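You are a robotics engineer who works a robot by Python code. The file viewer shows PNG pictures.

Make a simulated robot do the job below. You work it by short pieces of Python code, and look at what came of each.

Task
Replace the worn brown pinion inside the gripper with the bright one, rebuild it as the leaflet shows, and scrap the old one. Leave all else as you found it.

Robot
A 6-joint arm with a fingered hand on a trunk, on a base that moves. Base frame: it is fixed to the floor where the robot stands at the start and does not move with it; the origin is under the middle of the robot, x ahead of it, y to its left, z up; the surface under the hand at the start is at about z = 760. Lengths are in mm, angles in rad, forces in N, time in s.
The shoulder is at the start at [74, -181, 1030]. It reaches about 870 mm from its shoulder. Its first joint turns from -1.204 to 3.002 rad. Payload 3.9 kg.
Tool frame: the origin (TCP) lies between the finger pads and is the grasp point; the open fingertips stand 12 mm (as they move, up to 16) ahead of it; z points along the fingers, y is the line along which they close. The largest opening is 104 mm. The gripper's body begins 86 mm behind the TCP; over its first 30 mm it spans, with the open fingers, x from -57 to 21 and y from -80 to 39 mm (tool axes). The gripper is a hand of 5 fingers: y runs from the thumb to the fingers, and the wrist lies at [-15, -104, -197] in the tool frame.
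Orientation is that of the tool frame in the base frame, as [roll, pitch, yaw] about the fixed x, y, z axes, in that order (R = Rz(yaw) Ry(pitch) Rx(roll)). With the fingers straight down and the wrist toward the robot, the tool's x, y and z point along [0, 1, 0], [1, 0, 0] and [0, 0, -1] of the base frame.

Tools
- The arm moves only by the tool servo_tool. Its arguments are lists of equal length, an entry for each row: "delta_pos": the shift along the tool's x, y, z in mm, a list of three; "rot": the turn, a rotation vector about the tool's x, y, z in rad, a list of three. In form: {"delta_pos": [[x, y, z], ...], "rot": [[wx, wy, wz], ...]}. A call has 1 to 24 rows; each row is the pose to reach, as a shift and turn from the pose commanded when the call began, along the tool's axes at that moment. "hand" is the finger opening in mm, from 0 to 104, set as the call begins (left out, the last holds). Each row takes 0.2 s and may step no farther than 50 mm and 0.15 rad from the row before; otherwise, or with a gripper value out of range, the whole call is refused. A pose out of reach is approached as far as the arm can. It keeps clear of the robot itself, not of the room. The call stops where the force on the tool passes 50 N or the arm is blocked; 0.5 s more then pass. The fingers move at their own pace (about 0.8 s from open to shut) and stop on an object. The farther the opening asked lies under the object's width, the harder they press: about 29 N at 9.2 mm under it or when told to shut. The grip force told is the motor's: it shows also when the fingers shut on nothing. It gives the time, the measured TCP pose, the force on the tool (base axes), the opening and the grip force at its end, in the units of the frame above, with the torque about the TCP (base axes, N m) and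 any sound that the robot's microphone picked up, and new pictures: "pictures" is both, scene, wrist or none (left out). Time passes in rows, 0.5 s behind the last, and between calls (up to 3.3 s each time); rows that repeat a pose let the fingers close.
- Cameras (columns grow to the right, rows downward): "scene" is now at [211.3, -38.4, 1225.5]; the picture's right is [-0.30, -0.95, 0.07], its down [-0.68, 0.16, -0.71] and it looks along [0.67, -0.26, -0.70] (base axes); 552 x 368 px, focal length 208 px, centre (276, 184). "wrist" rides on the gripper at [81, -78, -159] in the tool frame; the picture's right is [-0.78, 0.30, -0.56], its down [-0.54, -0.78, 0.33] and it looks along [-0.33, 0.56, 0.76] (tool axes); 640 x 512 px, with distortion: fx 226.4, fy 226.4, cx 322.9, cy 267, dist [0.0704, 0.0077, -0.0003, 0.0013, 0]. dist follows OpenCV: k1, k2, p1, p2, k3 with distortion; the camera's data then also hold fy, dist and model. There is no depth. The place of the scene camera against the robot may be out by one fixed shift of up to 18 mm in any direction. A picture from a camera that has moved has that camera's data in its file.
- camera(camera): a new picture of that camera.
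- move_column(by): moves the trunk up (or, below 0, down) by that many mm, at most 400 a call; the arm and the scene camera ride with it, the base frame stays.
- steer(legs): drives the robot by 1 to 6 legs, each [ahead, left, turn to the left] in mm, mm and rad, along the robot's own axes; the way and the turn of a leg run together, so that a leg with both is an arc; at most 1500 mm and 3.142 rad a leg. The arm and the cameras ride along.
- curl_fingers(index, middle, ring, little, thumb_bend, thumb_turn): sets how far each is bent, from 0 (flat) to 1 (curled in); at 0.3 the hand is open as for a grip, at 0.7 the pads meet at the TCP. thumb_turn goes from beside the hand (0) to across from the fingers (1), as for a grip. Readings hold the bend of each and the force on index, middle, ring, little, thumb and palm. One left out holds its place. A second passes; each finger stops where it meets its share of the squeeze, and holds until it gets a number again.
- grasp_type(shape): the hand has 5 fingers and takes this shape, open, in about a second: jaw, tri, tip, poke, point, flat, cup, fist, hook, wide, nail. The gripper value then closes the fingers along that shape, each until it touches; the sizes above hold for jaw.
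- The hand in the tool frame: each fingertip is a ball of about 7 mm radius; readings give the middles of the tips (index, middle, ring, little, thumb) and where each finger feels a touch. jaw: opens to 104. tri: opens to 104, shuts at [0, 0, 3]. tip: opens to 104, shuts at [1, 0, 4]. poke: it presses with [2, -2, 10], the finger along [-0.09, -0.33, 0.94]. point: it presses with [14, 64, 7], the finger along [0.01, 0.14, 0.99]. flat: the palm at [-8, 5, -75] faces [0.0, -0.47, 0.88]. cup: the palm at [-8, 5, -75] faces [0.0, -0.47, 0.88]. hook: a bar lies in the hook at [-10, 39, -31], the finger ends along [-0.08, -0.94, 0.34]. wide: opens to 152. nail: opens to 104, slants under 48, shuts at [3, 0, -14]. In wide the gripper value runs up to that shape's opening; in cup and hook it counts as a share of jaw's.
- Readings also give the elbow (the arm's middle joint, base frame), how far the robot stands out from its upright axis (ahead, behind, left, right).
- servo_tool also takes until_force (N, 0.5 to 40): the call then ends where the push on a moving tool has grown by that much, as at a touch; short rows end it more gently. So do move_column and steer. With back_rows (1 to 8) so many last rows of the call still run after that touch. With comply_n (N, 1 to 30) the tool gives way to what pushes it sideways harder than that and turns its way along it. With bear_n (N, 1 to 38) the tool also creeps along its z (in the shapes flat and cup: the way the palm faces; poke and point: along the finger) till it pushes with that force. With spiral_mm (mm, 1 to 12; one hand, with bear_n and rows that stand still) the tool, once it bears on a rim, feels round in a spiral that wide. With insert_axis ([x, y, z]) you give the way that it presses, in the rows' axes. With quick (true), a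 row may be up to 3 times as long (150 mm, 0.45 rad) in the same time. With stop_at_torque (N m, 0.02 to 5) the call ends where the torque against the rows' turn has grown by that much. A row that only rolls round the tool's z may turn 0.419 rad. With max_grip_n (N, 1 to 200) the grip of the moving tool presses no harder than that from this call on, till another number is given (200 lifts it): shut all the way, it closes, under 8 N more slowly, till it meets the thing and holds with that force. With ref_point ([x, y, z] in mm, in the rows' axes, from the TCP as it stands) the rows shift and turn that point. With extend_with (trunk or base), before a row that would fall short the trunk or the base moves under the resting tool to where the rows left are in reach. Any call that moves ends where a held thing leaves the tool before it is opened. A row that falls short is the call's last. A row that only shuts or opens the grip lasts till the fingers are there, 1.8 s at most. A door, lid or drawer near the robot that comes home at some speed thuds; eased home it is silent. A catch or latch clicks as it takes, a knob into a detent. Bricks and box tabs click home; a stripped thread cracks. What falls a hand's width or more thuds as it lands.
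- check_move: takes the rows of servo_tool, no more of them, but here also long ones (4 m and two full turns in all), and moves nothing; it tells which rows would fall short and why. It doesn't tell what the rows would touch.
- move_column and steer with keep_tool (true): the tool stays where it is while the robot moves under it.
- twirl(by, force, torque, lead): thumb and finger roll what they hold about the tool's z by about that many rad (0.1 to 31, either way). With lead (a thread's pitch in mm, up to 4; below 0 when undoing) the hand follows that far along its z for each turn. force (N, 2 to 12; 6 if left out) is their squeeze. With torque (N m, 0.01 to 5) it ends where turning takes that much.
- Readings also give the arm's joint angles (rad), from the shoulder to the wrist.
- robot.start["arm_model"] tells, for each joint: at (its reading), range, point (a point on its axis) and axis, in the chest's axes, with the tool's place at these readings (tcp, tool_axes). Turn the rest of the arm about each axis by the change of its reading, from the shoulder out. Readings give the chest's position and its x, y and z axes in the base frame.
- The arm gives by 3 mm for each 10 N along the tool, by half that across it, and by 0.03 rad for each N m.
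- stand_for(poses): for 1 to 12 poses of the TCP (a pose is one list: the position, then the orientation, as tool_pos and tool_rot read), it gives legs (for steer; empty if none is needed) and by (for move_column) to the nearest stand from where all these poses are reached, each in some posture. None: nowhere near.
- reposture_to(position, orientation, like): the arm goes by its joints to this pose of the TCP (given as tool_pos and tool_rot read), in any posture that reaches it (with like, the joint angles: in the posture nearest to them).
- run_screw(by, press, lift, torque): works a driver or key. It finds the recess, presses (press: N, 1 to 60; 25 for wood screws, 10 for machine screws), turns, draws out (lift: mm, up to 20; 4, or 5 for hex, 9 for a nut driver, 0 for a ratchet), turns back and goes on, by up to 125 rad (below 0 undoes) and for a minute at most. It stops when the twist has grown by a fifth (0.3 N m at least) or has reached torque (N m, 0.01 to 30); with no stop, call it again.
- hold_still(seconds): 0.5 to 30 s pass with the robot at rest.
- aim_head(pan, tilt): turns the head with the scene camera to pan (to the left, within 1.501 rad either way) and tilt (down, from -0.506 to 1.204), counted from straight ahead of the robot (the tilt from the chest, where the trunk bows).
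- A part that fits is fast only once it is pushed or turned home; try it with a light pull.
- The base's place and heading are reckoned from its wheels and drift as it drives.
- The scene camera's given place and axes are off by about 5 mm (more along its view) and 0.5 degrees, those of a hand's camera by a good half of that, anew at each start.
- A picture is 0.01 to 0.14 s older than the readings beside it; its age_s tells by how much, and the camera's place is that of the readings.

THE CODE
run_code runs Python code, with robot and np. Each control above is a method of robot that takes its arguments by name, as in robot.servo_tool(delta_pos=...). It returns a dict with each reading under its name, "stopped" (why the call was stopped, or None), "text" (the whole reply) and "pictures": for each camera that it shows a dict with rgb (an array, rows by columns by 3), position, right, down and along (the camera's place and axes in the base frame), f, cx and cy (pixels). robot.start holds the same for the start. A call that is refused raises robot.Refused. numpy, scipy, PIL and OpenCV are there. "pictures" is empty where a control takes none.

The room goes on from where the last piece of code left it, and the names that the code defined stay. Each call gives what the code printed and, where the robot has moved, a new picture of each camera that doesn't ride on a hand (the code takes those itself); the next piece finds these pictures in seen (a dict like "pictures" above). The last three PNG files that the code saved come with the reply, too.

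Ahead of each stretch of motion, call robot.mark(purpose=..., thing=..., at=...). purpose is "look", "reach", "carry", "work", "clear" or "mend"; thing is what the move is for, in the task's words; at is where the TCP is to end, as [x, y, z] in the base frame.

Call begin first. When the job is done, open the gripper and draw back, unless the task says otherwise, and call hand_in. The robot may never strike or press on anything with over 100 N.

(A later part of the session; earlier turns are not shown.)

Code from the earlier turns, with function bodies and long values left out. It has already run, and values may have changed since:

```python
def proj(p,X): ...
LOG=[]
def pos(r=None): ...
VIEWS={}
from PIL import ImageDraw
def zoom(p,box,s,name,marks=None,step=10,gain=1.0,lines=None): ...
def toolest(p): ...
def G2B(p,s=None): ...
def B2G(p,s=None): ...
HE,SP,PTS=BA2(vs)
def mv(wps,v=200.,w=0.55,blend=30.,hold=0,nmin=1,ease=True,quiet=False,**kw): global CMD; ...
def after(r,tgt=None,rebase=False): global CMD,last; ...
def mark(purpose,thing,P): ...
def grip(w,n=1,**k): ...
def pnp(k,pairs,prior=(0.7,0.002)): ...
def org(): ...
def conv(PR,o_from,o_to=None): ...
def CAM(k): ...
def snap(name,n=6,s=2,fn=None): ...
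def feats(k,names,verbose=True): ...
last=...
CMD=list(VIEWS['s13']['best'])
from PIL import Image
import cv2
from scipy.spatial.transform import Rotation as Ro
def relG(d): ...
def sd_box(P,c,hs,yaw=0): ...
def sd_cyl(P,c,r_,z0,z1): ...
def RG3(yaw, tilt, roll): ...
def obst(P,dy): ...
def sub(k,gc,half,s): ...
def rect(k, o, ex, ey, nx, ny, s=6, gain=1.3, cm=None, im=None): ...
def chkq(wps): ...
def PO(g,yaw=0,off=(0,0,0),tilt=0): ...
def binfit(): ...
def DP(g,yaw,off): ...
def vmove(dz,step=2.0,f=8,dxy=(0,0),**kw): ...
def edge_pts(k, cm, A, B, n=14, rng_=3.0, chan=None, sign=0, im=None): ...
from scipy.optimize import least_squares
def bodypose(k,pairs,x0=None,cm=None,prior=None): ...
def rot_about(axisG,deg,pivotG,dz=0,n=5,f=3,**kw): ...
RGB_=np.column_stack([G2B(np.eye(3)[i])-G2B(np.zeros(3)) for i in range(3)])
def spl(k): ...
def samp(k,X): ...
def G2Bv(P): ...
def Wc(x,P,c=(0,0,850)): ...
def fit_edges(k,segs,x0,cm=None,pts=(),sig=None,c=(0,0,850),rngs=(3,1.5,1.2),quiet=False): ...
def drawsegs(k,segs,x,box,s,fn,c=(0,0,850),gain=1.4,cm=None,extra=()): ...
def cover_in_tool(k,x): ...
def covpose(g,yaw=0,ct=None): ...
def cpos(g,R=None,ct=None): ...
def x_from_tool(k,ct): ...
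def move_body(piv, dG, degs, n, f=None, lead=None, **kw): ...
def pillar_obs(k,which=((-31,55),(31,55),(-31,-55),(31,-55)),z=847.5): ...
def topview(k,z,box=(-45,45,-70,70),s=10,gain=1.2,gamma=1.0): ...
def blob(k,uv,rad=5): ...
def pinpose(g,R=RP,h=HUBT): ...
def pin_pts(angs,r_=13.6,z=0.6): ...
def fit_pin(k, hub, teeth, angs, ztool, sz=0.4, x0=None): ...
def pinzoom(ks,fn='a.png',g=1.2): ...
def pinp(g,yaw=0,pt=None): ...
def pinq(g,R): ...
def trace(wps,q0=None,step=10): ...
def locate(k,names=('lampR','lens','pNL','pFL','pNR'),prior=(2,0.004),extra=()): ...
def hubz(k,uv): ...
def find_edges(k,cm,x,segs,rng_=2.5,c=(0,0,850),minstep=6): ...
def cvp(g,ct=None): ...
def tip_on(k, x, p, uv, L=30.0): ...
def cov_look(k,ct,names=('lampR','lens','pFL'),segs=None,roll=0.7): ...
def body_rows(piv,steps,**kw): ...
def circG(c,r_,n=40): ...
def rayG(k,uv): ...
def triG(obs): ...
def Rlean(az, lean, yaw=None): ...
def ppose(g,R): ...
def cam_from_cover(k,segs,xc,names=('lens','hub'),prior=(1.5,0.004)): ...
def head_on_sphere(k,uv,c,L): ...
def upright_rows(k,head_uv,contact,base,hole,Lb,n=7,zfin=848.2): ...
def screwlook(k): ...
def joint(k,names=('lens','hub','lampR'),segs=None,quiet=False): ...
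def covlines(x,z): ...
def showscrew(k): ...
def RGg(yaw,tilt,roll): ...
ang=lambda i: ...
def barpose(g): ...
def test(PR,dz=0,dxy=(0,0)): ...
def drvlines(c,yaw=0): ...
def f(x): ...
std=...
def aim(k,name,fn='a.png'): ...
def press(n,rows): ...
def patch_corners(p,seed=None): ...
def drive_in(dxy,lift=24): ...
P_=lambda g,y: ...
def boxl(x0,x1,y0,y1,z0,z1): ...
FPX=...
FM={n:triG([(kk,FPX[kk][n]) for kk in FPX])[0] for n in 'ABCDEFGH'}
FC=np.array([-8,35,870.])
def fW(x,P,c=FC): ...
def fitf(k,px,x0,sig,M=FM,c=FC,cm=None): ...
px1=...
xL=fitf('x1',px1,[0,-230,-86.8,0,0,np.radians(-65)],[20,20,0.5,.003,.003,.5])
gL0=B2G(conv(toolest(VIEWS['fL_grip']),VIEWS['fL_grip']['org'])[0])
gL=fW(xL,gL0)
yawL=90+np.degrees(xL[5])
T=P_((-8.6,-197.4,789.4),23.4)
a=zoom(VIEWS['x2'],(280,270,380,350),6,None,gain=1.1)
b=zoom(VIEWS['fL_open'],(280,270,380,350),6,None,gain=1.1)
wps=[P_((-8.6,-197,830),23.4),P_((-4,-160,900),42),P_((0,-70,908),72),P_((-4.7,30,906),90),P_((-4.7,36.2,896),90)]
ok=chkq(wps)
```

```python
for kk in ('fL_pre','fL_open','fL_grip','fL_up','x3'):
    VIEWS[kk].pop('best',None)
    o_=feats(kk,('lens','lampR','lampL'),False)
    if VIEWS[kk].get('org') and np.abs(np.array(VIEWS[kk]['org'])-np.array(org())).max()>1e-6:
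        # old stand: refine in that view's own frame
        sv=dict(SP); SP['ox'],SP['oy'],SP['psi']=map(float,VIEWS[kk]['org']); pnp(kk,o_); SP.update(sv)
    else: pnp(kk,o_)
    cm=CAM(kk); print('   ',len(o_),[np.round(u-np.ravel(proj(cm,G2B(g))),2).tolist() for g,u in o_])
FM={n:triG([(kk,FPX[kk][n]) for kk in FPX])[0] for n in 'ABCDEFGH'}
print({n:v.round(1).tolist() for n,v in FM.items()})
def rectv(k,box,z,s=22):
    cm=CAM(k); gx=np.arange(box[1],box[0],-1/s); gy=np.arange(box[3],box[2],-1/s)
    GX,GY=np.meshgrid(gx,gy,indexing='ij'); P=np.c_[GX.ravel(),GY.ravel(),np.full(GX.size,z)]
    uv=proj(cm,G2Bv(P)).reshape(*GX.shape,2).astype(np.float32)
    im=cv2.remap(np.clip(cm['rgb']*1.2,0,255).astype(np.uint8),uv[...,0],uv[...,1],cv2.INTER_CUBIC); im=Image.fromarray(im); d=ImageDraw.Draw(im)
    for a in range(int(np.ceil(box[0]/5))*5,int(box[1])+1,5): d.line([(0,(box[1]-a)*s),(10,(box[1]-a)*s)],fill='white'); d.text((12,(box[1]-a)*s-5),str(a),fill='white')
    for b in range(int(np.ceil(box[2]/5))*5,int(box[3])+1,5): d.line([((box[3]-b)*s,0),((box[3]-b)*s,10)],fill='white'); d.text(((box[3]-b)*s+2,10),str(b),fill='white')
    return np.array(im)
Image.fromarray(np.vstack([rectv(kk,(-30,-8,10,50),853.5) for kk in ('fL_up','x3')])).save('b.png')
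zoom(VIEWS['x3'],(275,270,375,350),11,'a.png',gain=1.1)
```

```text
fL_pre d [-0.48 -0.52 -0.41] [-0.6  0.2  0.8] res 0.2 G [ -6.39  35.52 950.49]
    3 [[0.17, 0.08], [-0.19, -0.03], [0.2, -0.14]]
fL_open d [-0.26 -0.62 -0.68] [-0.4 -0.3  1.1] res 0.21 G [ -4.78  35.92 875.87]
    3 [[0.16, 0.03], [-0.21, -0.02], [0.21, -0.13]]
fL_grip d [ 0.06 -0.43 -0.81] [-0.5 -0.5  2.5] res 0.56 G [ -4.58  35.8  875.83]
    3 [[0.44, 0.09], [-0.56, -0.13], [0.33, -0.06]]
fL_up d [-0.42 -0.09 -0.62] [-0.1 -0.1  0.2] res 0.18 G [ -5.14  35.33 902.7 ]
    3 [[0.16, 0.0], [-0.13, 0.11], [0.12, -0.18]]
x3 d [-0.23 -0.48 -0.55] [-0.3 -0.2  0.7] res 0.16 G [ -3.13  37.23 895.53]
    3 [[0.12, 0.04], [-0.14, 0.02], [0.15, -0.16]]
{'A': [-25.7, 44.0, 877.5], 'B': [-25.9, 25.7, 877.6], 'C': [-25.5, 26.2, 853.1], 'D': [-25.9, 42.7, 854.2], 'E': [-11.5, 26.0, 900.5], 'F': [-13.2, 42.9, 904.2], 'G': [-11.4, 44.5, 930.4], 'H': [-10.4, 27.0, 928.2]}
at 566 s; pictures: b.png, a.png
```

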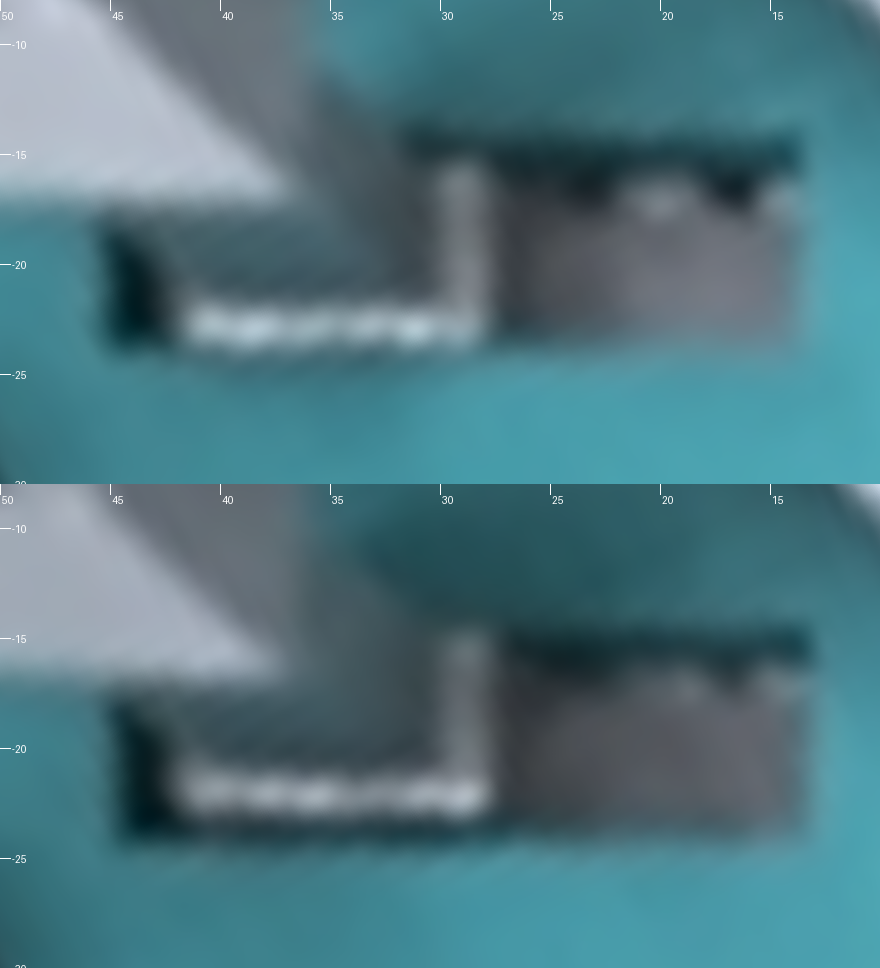

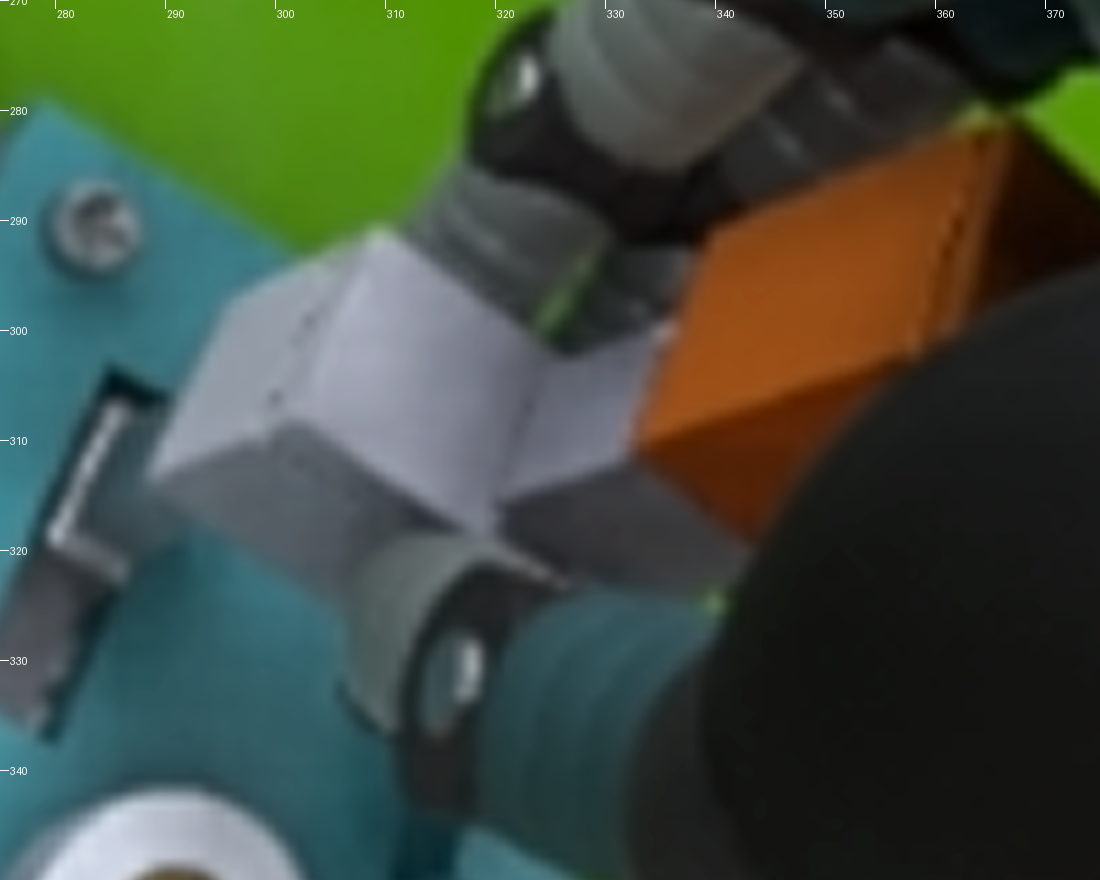

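```python
px3=dict(A=(309.8,290.7),B=(301.6,308.5),C=(288.6,313.6),D=(295.7,297.1),E=(332.5,310.9),F=(339.7,290.7),G=(366.8,280.3),H=(359.1,302.0))
x3=fitf('x3',px3,[2,1,19.7+0.6,0,0,0],[5,5,0.8,.05,.05,.05])
print('socket mouth at',fW(x3,(-19.2,34.9,853.7)).round(2))
print('hand',B2G(VIEWS['x3']['best'][0]).round(2),'cmd',B2G(CMD[0]).round(2))
```

```text
x3 t [ 1.91  1.81 20.01] deg [-1.14  0.18 -2.49] res [0.1, -0.8, 0.2, -0.4, -0.3, 0.2, 0.1, 0.6, -0.1, 0.4, 0.3, -0.1, -0.6, -0.3, 0.3, 0.5]
socket mouth at [-17.34  36.88 873.74]
hand [ -3.13  37.23 895.53] cmd [ -4.44  36.23 896.  ]
at 566 s; pictures: none, as the robot has not moved
```

```python
offc=B2G(CMD[0])-B2G(VIEWS['x3']['best'][0]); piv=fW(x3,(-19.2,34.9,853.7))+offc
dG=np.array([-1.6,-1.9,-3.5]); rv=np.array([1.0,-0.2,2.4])
mark('carry','left grey finger with its orange pad',CMD[0]+RGB_@dG)
r=body_rows(piv,[(dG*f,rv*f) for f in (0.4,0.8,1)])
def mouth(k,kref,xref,M0):
    snap(k,8); o_=feats(k,('lens','lampR','lampL'),False); pnp(k,o_)
    P0,R0=VIEWS[kref]['best']; P1,R1=VIEWS[k]['best']
    m=B2G(P1+R1@R0.T@(G2Bv(fW(xref,M0))-P0)); Rg=RGB_.T@R1@R0.T@RGB_@Ro.from_rotvec(xref[3:]).as_matrix()
    print('mouth',m.round(2),'deg',np.degrees(Ro.from_matrix(Rg).as_rotvec()).round(2)); return m
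m=mouth('x4','x3',x3,(-19.2,34.9,853.7))
zoom(VIEWS['x4'],(275,270,375,350),11,'a.png',gain=1.1,marks=list(px3.values()))
```

```text
t566.9 G[ -6.5  36.8 892.4] err [-0.4  2.2 -0.2] [ 2. -2. -7.] F[ 0.7 -0.4 -0.6] M[ 0.   -0.02  0.01] w12.4 gf14.2 ff[5.4, 8.0, 0.0, 0.1, 13.4, 0.0]
   extra: {'touch': [[9.7, 8.6, 4.2], [-8.5, 8.0, 3.6], None, None, [0.0, -8.6, 3.0]]}
x4 d [ 0.45 -0.48 -0.56] [-0.4 -0.5  1.3] res 0.27 G [ -5.67  35.44 891.99]
mouth [-19.59  35.1  870.19] deg [-0.07  0.17 -0.36]
at 567 s; pictures: scene, a.png
```

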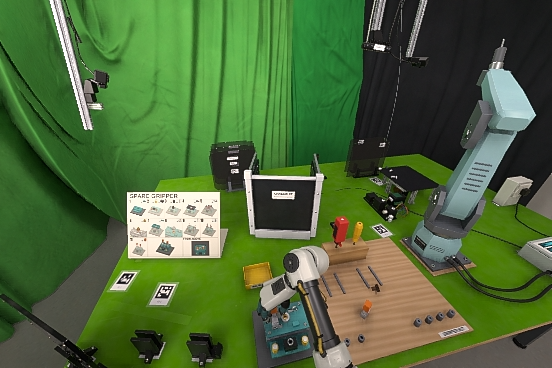

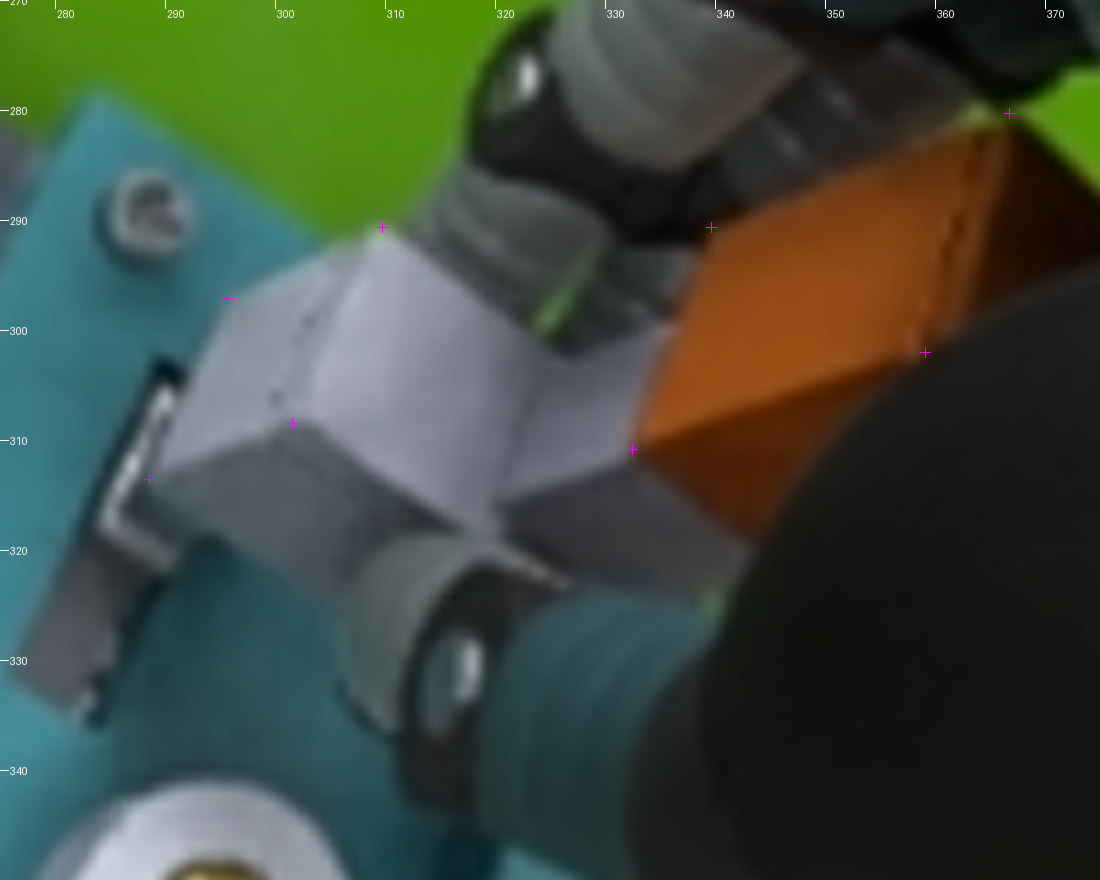

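```python
mark('work','left grey finger onto its post',CMD[0]+np.array([0,0,-16.5]))
r=vmove(-18,1.5,4,dxy=(0.6,-0.1))
m=mouth('x5','x3',x3,(-19.2,34.9,853.7))
zoom(VIEWS['x5'],(275,270,375,350),11,'a.png',gain=1.1,marks=list(px3.values()))
```

```text
t570.2 G[ -6.2  35.6 875.9] F[-0.6  0.1  1.7] M[ 0.02 -0.04 -0.02] w12.9 gf13.9 ff[5.5, 7.9, 0.0, 0.1, 13.8, 0.0]  STOPPED: stopped in row 12: the force on the tool changed by as much as was asked; the commanded pose now lies on the row's line, as far along as the tool got
   extra: {'touch': [[8.2, 8.8, 4.0], [-8.0, 8.7, 4.1], None, None, [-0.8, -9.5, 3.0]], 'heard': 'snap', 'stopped in row 12': "the force on the tool changed by as much as was asked; the commanded pose now lies on the row's line, as far along as the tool got"}
   >> heard: snap
x5 d [ 0.74  0.14 -0.47] [-0.3 -0.4  0.9] res 0.24 G [ -5.54  35.2  875.76]
mouth [-19.45  34.86 853.96] deg [-0.09  0.15 -0.39]
at 570 s; pictures: scene, a.png
```

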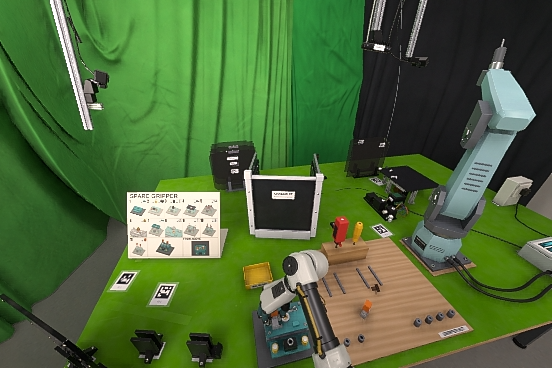

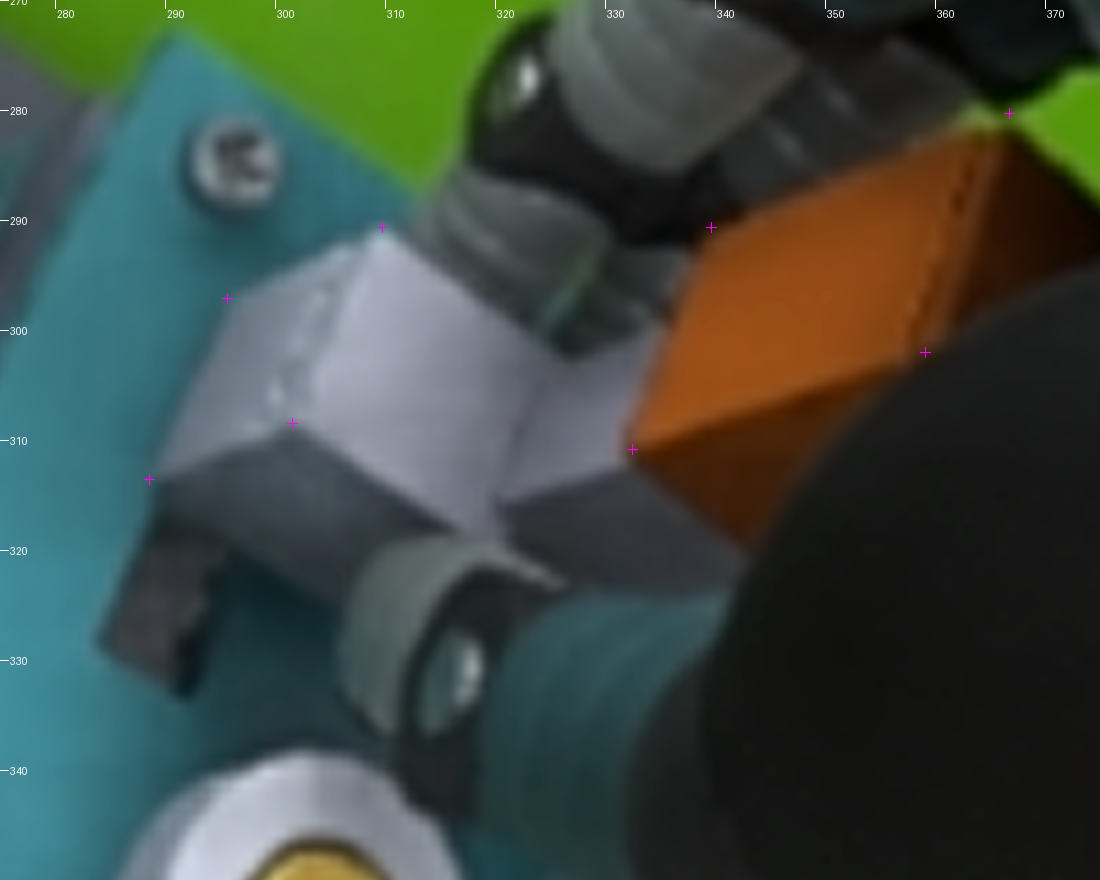

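```python
def press_pull():
    r=vmove(-1.8,0.6,6)
    zs=pos(r)[2]
    r=vmove(1.8,0.9,0) if not r['stopped'] else r
    f0=max(0,r['force'][2])
    Rm=CMD[1]; d=Rm.T@np.array([0,0,1.])
    st=[0.4,0.8,1.2,1.5,1.8,1.8,1.8]
    r=robot.servo_tool(delta_pos=[list(d*s) for s in st],rot=[[0,0,0]]*len(st),until_force=f0+2.6); after(r,None,rebase=True); print(r.get('heard'))
    return r
r=press_pull()
m=mouth('x6','x3',x3,(-19.2,34.9,853.7))
zoom(VIEWS['x6'],(275,270,375,350),11,'a.png',gain=1.1,marks=list(px3.values()))
```

```text
t571.0 G[ -6.1  35.7 875.7] err [0.1 0.1 1.6] [ 2. -1.  0.] F[ 0.6 -0.2  2.7] M[ 0.01 -0.02 -0.02] w12.9 gf13.8 ff[5.5, 7.8, 0.1, 0.0, 14.1, 0.0]
   extra: {'touch': [[7.6, 8.9, 3.1], [-7.7, 7.6, 4.2], None, None, [-0.1, -9.5, 3.1]]}
t571.5 G[ -6.2  35.8 875.9] err [-0.   0.2  0. ] [-0.  1.  1.] F[ 0.4 -0.6  1.9] M[ 0.03 -0.01  0.  ] w12.9 gf14.9 ff[5.4, 7.9, 0.1, 0.1, 13.9, 0.1]
   extra: {'touch': [[7.4, 9.1, 4.6], [-8.5, 7.8, 4.0], None, None, [-0.7, -9.6, 2.6]]}
t573.2 G[ -6.1  35.3 876.4] F[ 0.9 -0.  -1. ] M[ 0.   -0.06  0.  ] w12.9 gf14.0 ff[5.3, 7.9, 0.0, 0.0, 13.3, 0.0]
   extra: {'mean force': [-0.14, 0.14, -1.23], 'touch': [[8.3, 8.4, 4.2], [-8.1, 8.4, 3.5], None, None, [0.2, -9.9, 3.0]]}
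None
x6 d [ 0.73  0.12 -0.52] [-0.2 -0.4  0.8] res 0.22 G [ -5.39  34.91 876.23]
mouth [-19.32  34.6  854.43] deg [-0.03  0.18 -0.37]
at 573 s; pictures: scene, a.png
```

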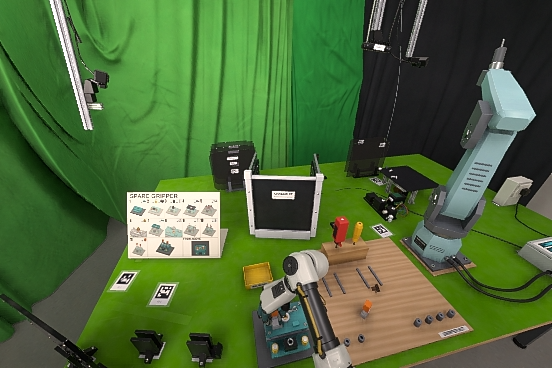

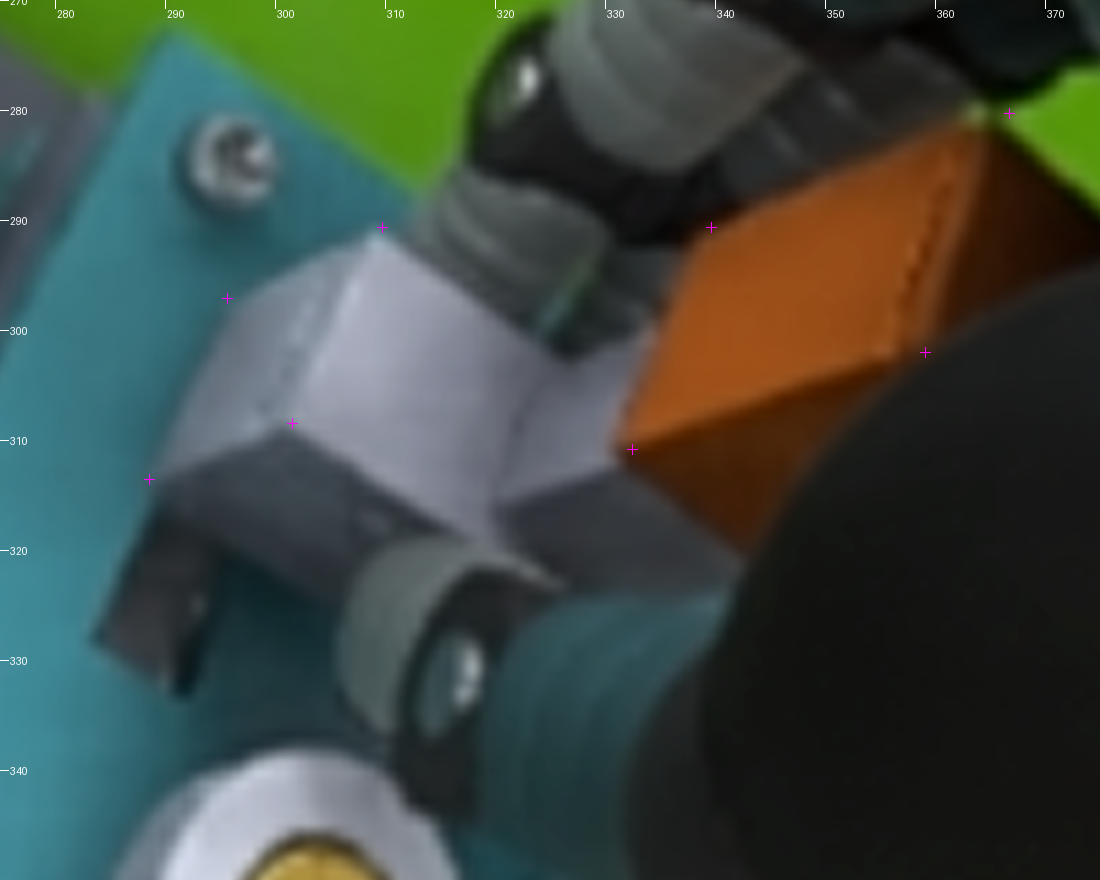

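```python
mark('clear','left grey finger with its orange pad',pos(last)+np.array([0,0,76.]))
z3=np.zeros(3)
r=body_rows(B2G(CMD[0]),[(np.array([0,0,z]),z3) for z in (0,0,2,14,36,60,76)],hand=34)
snap('x7',6)
wps=[P_((2,-40,958),75),P_((2,-220,930),30),P_((-8,-288.5,885),17),P_((-8,-288.5,866),17)]
ok=chkq(wps); print(ok)
if ok[0]:
    mark('reach','right grey finger with its orange pad',G2Bv(np.array([-8,-288.5,789.])))
    mv(wps,v=200,w=0.6,blend=20,hand=36)
    snap('y1',8)
    zoom(VIEWS['y1'],(240,270,360,380),9,'a.png',gain=1.1)
zoom(VIEWS['x7'],(245,285,345,365),11,'b.png',gain=1.1)
```

```text
t575.9 G[ -5.4  35.9 953. ] err [0.6 0.5 0.6] [-3. -2.  7.] F[ 0.4 -0.6  0.2] M[-0.01  0.03  0.  ] w34.1 gf0.0 ff[0.1, 0.0, 0.0, 0.0, 0.0, 0.0]
(True, '')
t579.0 G[  -9.2 -288.6  868.2] err [ 0.9 -0.1  2.2] [ 0. -1. -1.] F[-0.3 -0.1 -0.5] M[ 0.01 -0.01  0.03] w36.1 gf0.1 ff[0.1, 0.0, 0.0, 0.0, 0.0, 0.1]
at 579 s; pictures: scene, a.png, b.png
```

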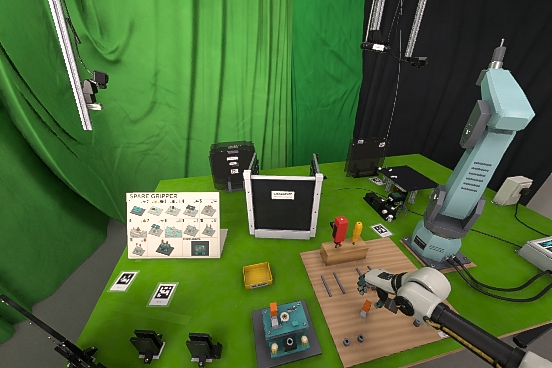

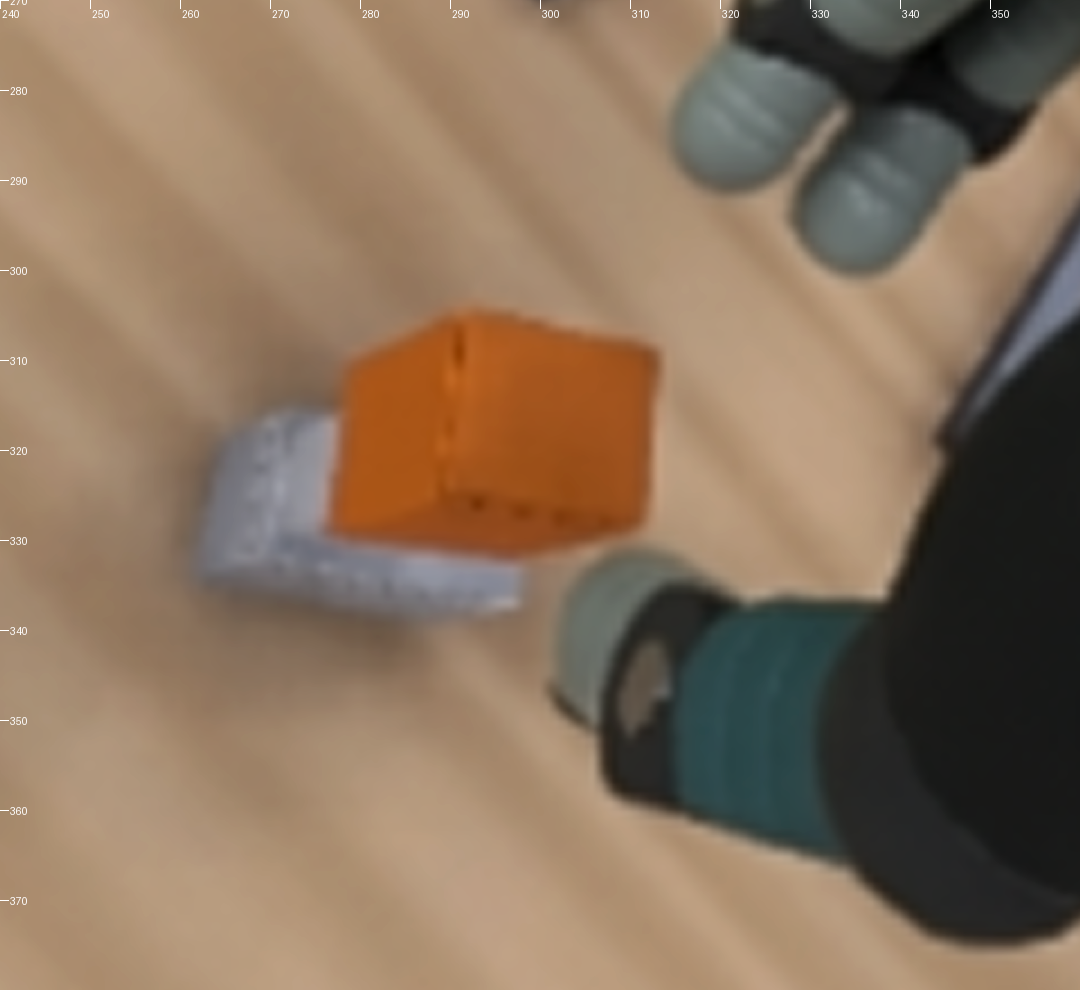

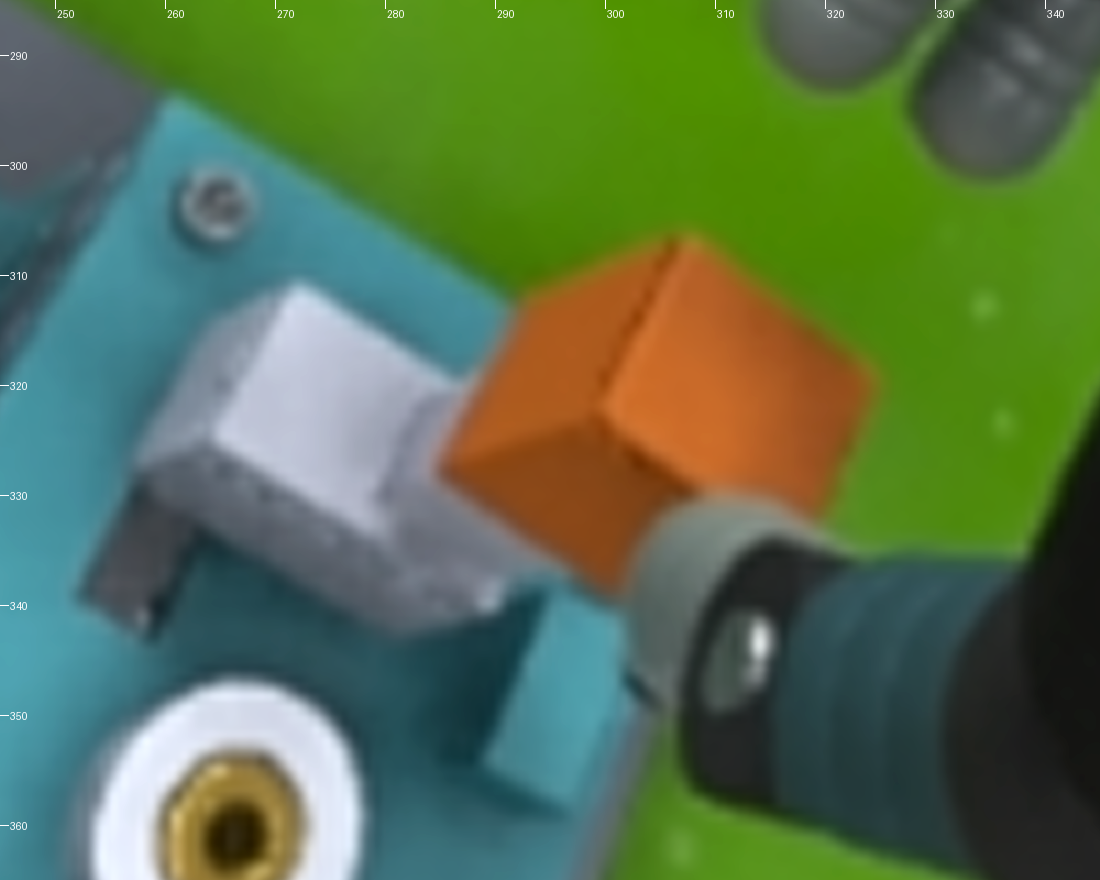

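```python
RM=dict(A=(-9.3,-25.9,877.5),B=(-9.3,-44,877.5),C=(-9.3,-43.6,853.7),D=(-9.3,-26.3,853.7),I=(25.7,-44,877.5),E=(-11.3,-44.3,900.7),F=(-11.3,-26.2,900.7),G=(-11.3,-26.2,930.4),H=(-11.3,-44.3,930.4),J=(11.3,-26.2,930.4),K=(11.3,-44.3,930.4),L=(11.3,-44.3,900.7))
RM={n:np.array(v) for n,v in RM.items()}; RC=np.array([8,-35,870.])
py1=dict(C=(262,334),I=(297.7,337.4),E=(276.2,329),F=(278.5,310.3),G=(292,304.2),H=(289.6,324.6),J=(313.3,308.8),K=(311.4,328.3),L=(296,332.2))
xR=fitf('y1',py1,[-16,-253,-86.5,0,0,np.radians(-57)],[20,20,0.5,.003,.003,.5],RM,RC)
def rlines(x):
    return [[G2B(p) for p in fW(x,np.array(l,float),RC)] for l in boxl(-9.3,25.7,-44,-25.9,853.7,877.5)+boxl(-11.3,11.3,-44.3,-26.2,900.7,930.4)]
im=[]
for kk in ('fR_open','fR_grip'):
    VIEWS[kk].pop('best',None); o_=feats(kk,('lens','lampR','lampL'),False)
    sv=dict(SP); SP['ox'],SP['oy'],SP['psi']=map(float,VIEWS[kk]['org']); pnp(kk,o_); SP.update(sv)
    im.append(np.array(zoom(VIEWS[kk],(280,260,380,345),6,None,lines=[proj(CAM(kk),l) for l in rlines(np.zeros(6))],gain=1.1)))
Image.fromarray(np.hstack(im)).save('b.png')
zoom(VIEWS['y1'],(250,290,330,350),12,'a.png',lines=[proj(CAM('y1'),l) for l in rlines(xR)],gain=1.1)
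```

```text
y1 t [ -16.14 -254.81  -86.45] deg [ -0.14  -0.08 -56.52] res [-1.0, -0.0, 0.2, -0.9, -0.1, -0.2, 0.4, 0.3, 0.3, 0.2, 0.1, -0.3, -0.3, 0.6, -0.0, 0.2, 0.4, 0.1]
fR_open d [-0.61  0.65 -0.44] [-0.7  0.   0.6] res 0.38 G [ 12.39 -35.22 874.7 ]
fR_grip d [ 0.23 -0.46 -0.87] [-1.2 -0.4  0.7] res 0.34 G [  7.14 -33.57 874.55]
at 579 s; pictures: b.png, a.png
```

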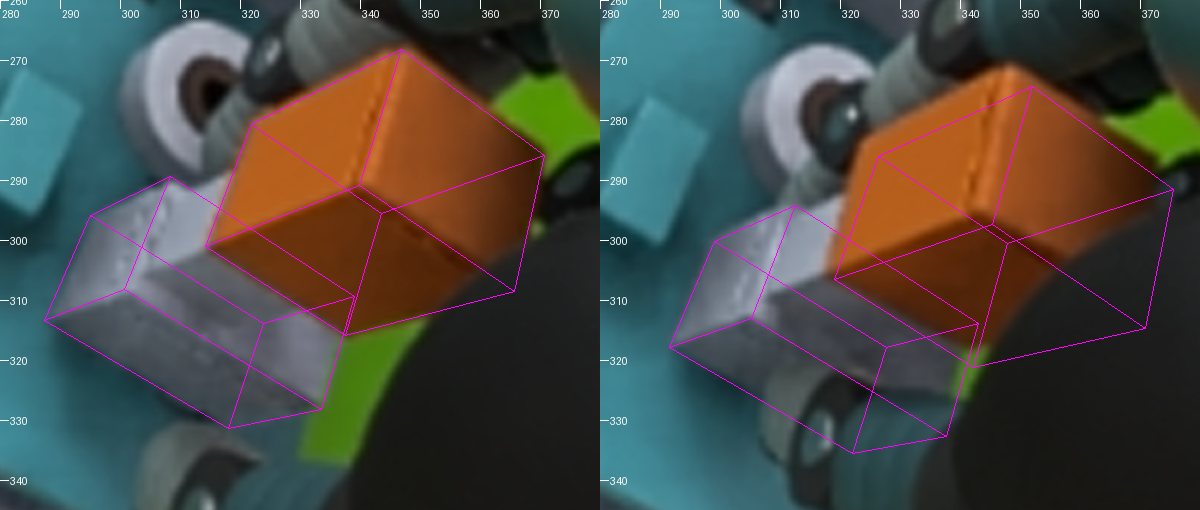

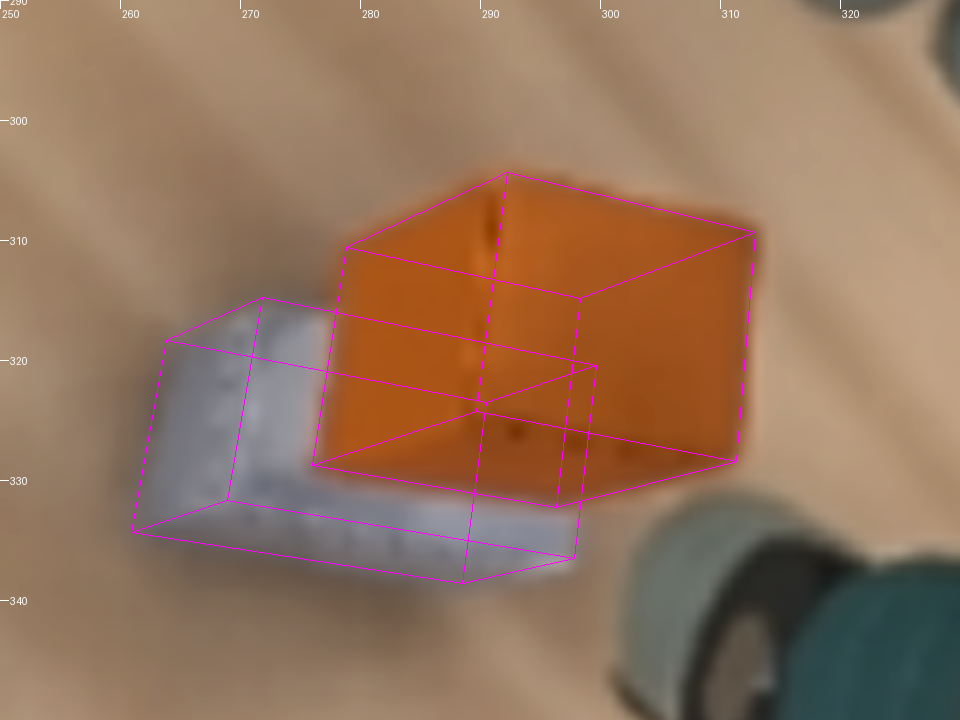

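```python
gR=fW(xR,(8,-35,877.),RC); yawR=90+np.degrees(xR[5]); print(gR.round(1),yawR)
e=B2G(CMD[0])-B2G(toolest(VIEWS['y1'])[0]); print(e.round(1))
T=P_(gR+np.array([-0.4,-0.4,-0.3]),yawR)
wps=[P_((gR[0]-0.4,gR[1]-0.4,858),yawR),T]
print(chkq(wps))
mark('reach','right grey finger with its orange pad',T[0])
mv(wps,v=80,w=0.5,blend=4,hand=34)
snap('y2',6)
cm=CAM('y2')
zoom(VIEWS['y2'],(280,260,380,345),11,'a.png',lines=[proj(cm,l) for l in rlines(xR)],gain=1.1)
print(B2G(toolest(VIEWS['y2'])[0]).round(1))
```

```text
[  -8.1 -289.8  790.6] 33.476995211378636
[-1.8 -0.2 -2.5]
(True, '')
t581.3 G[  -9.9 -290.7  792.7] err [ 0.8 -0.6  2.4] [-3. -3.  5.] F[-1.2  0.6 -1. ] M[0.01 0.01 0.03] w34.7 gf0.0 ff[0.0, 0.0, 0.1, 0.0, 0.0, 0.0]
[  -9.2 -291.2  792.3]
at 581 s; pictures: scene, a.png
```

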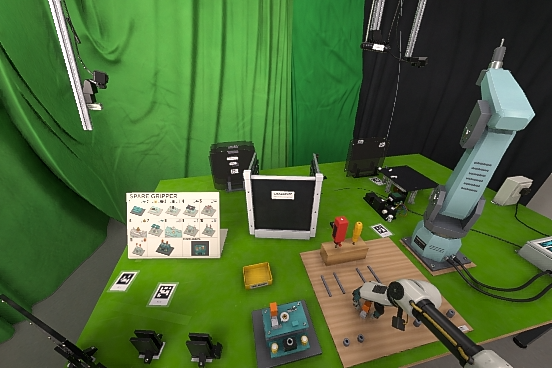

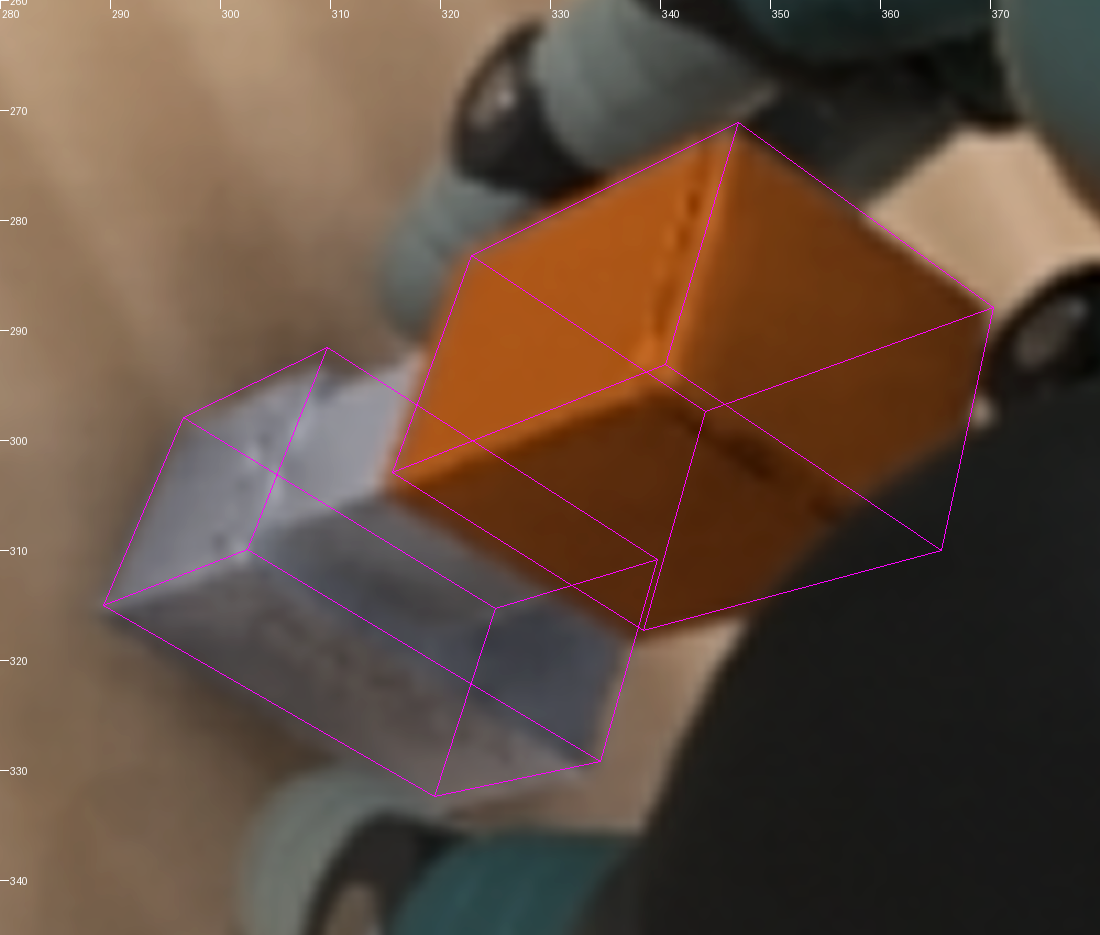

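```python
vmove(-2.0,1.0,0,hand=0,max_grip_n=14)
if last['grasp_force']<10: grip(0,max_grip_n=14)
print(last.get('touch'))
wps=[P_((-8.3,-290,830),yawR),P_((0,-200,895),50),P_((8,-90,906),80),P_((8,-42,904),90),P_((8,-35,896),90)]
ok=chkq(wps); print(ok)
if ok[0] and last['grip_width']>10:
    mark('carry','right grey finger with its orange pad',wps[-1][0])
    mv(wps,v=140,w=0.55,blend=15)
    snap('y3',8)
    ob=feats('y3',('lens','lampR','lampL')); pnp('y3',ob)
    zoom(VIEWS['y3'],(275,260,380,350),11,'a.png',gain=1.1)
    zoom(VIEWS['y3'],(180,180,420,400),5,'b.png',gain=1.1)
```

```text
t582.9 G[  -9.2 -291.3  790.9] err [ 1.4 -1.2  2.6] [-2. -4.  5.] F[-0.3 -0.5  0.9] M[ 0.05  0.02 -0.03] w13.4 gf13.8 ff[5.6, 6.9, 0.0, 0.0, 13.1, 0.1]
   extra: {'touch': [[8.3, 10.4, 3.5], [-7.3, 8.4, 3.8], None, None, [-0.2, -9.5, 2.9]]}
[[8.3, 10.4, 3.5], [-7.3, 8.4, 3.8], None, None, [-0.2, -9.5, 2.9]]
(True, '')
t586.2 G[  8.2 -34.6 898. ] err [0.5 0.4 2. ] [-2.  1.  5.] F[ 0.4 -1.  -0.4] M[ 0.02  0.02 -0.03] w12.1 gf13.9 ff[5.7, 7.6, 0.0, 0.0, 13.4, 0.0]
   extra: {'touch': [[9.0, 10.5, 4.3], [-8.4, 8.8, 3.9], None, None, [0.1, -9.1, 2.8]]}
   y3 lens (array([-0.67, -0.66]), np.float64(5.72), 0.1, 32)
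   y3 lampR (array([-1.03, -0.55]), np.float64(6.06), 0.02, 32)
   y3 lampL (array([-0.2 , -0.96]), np.float64(6.16), 0.19, 32)
y3 d [ 0.87 -0.12 -0.45] [-0.8 -0.5  0.3] res 0.28 G [  9.28 -35.5  897.15]
at 586 s; pictures: scene, a.png, b.png
```

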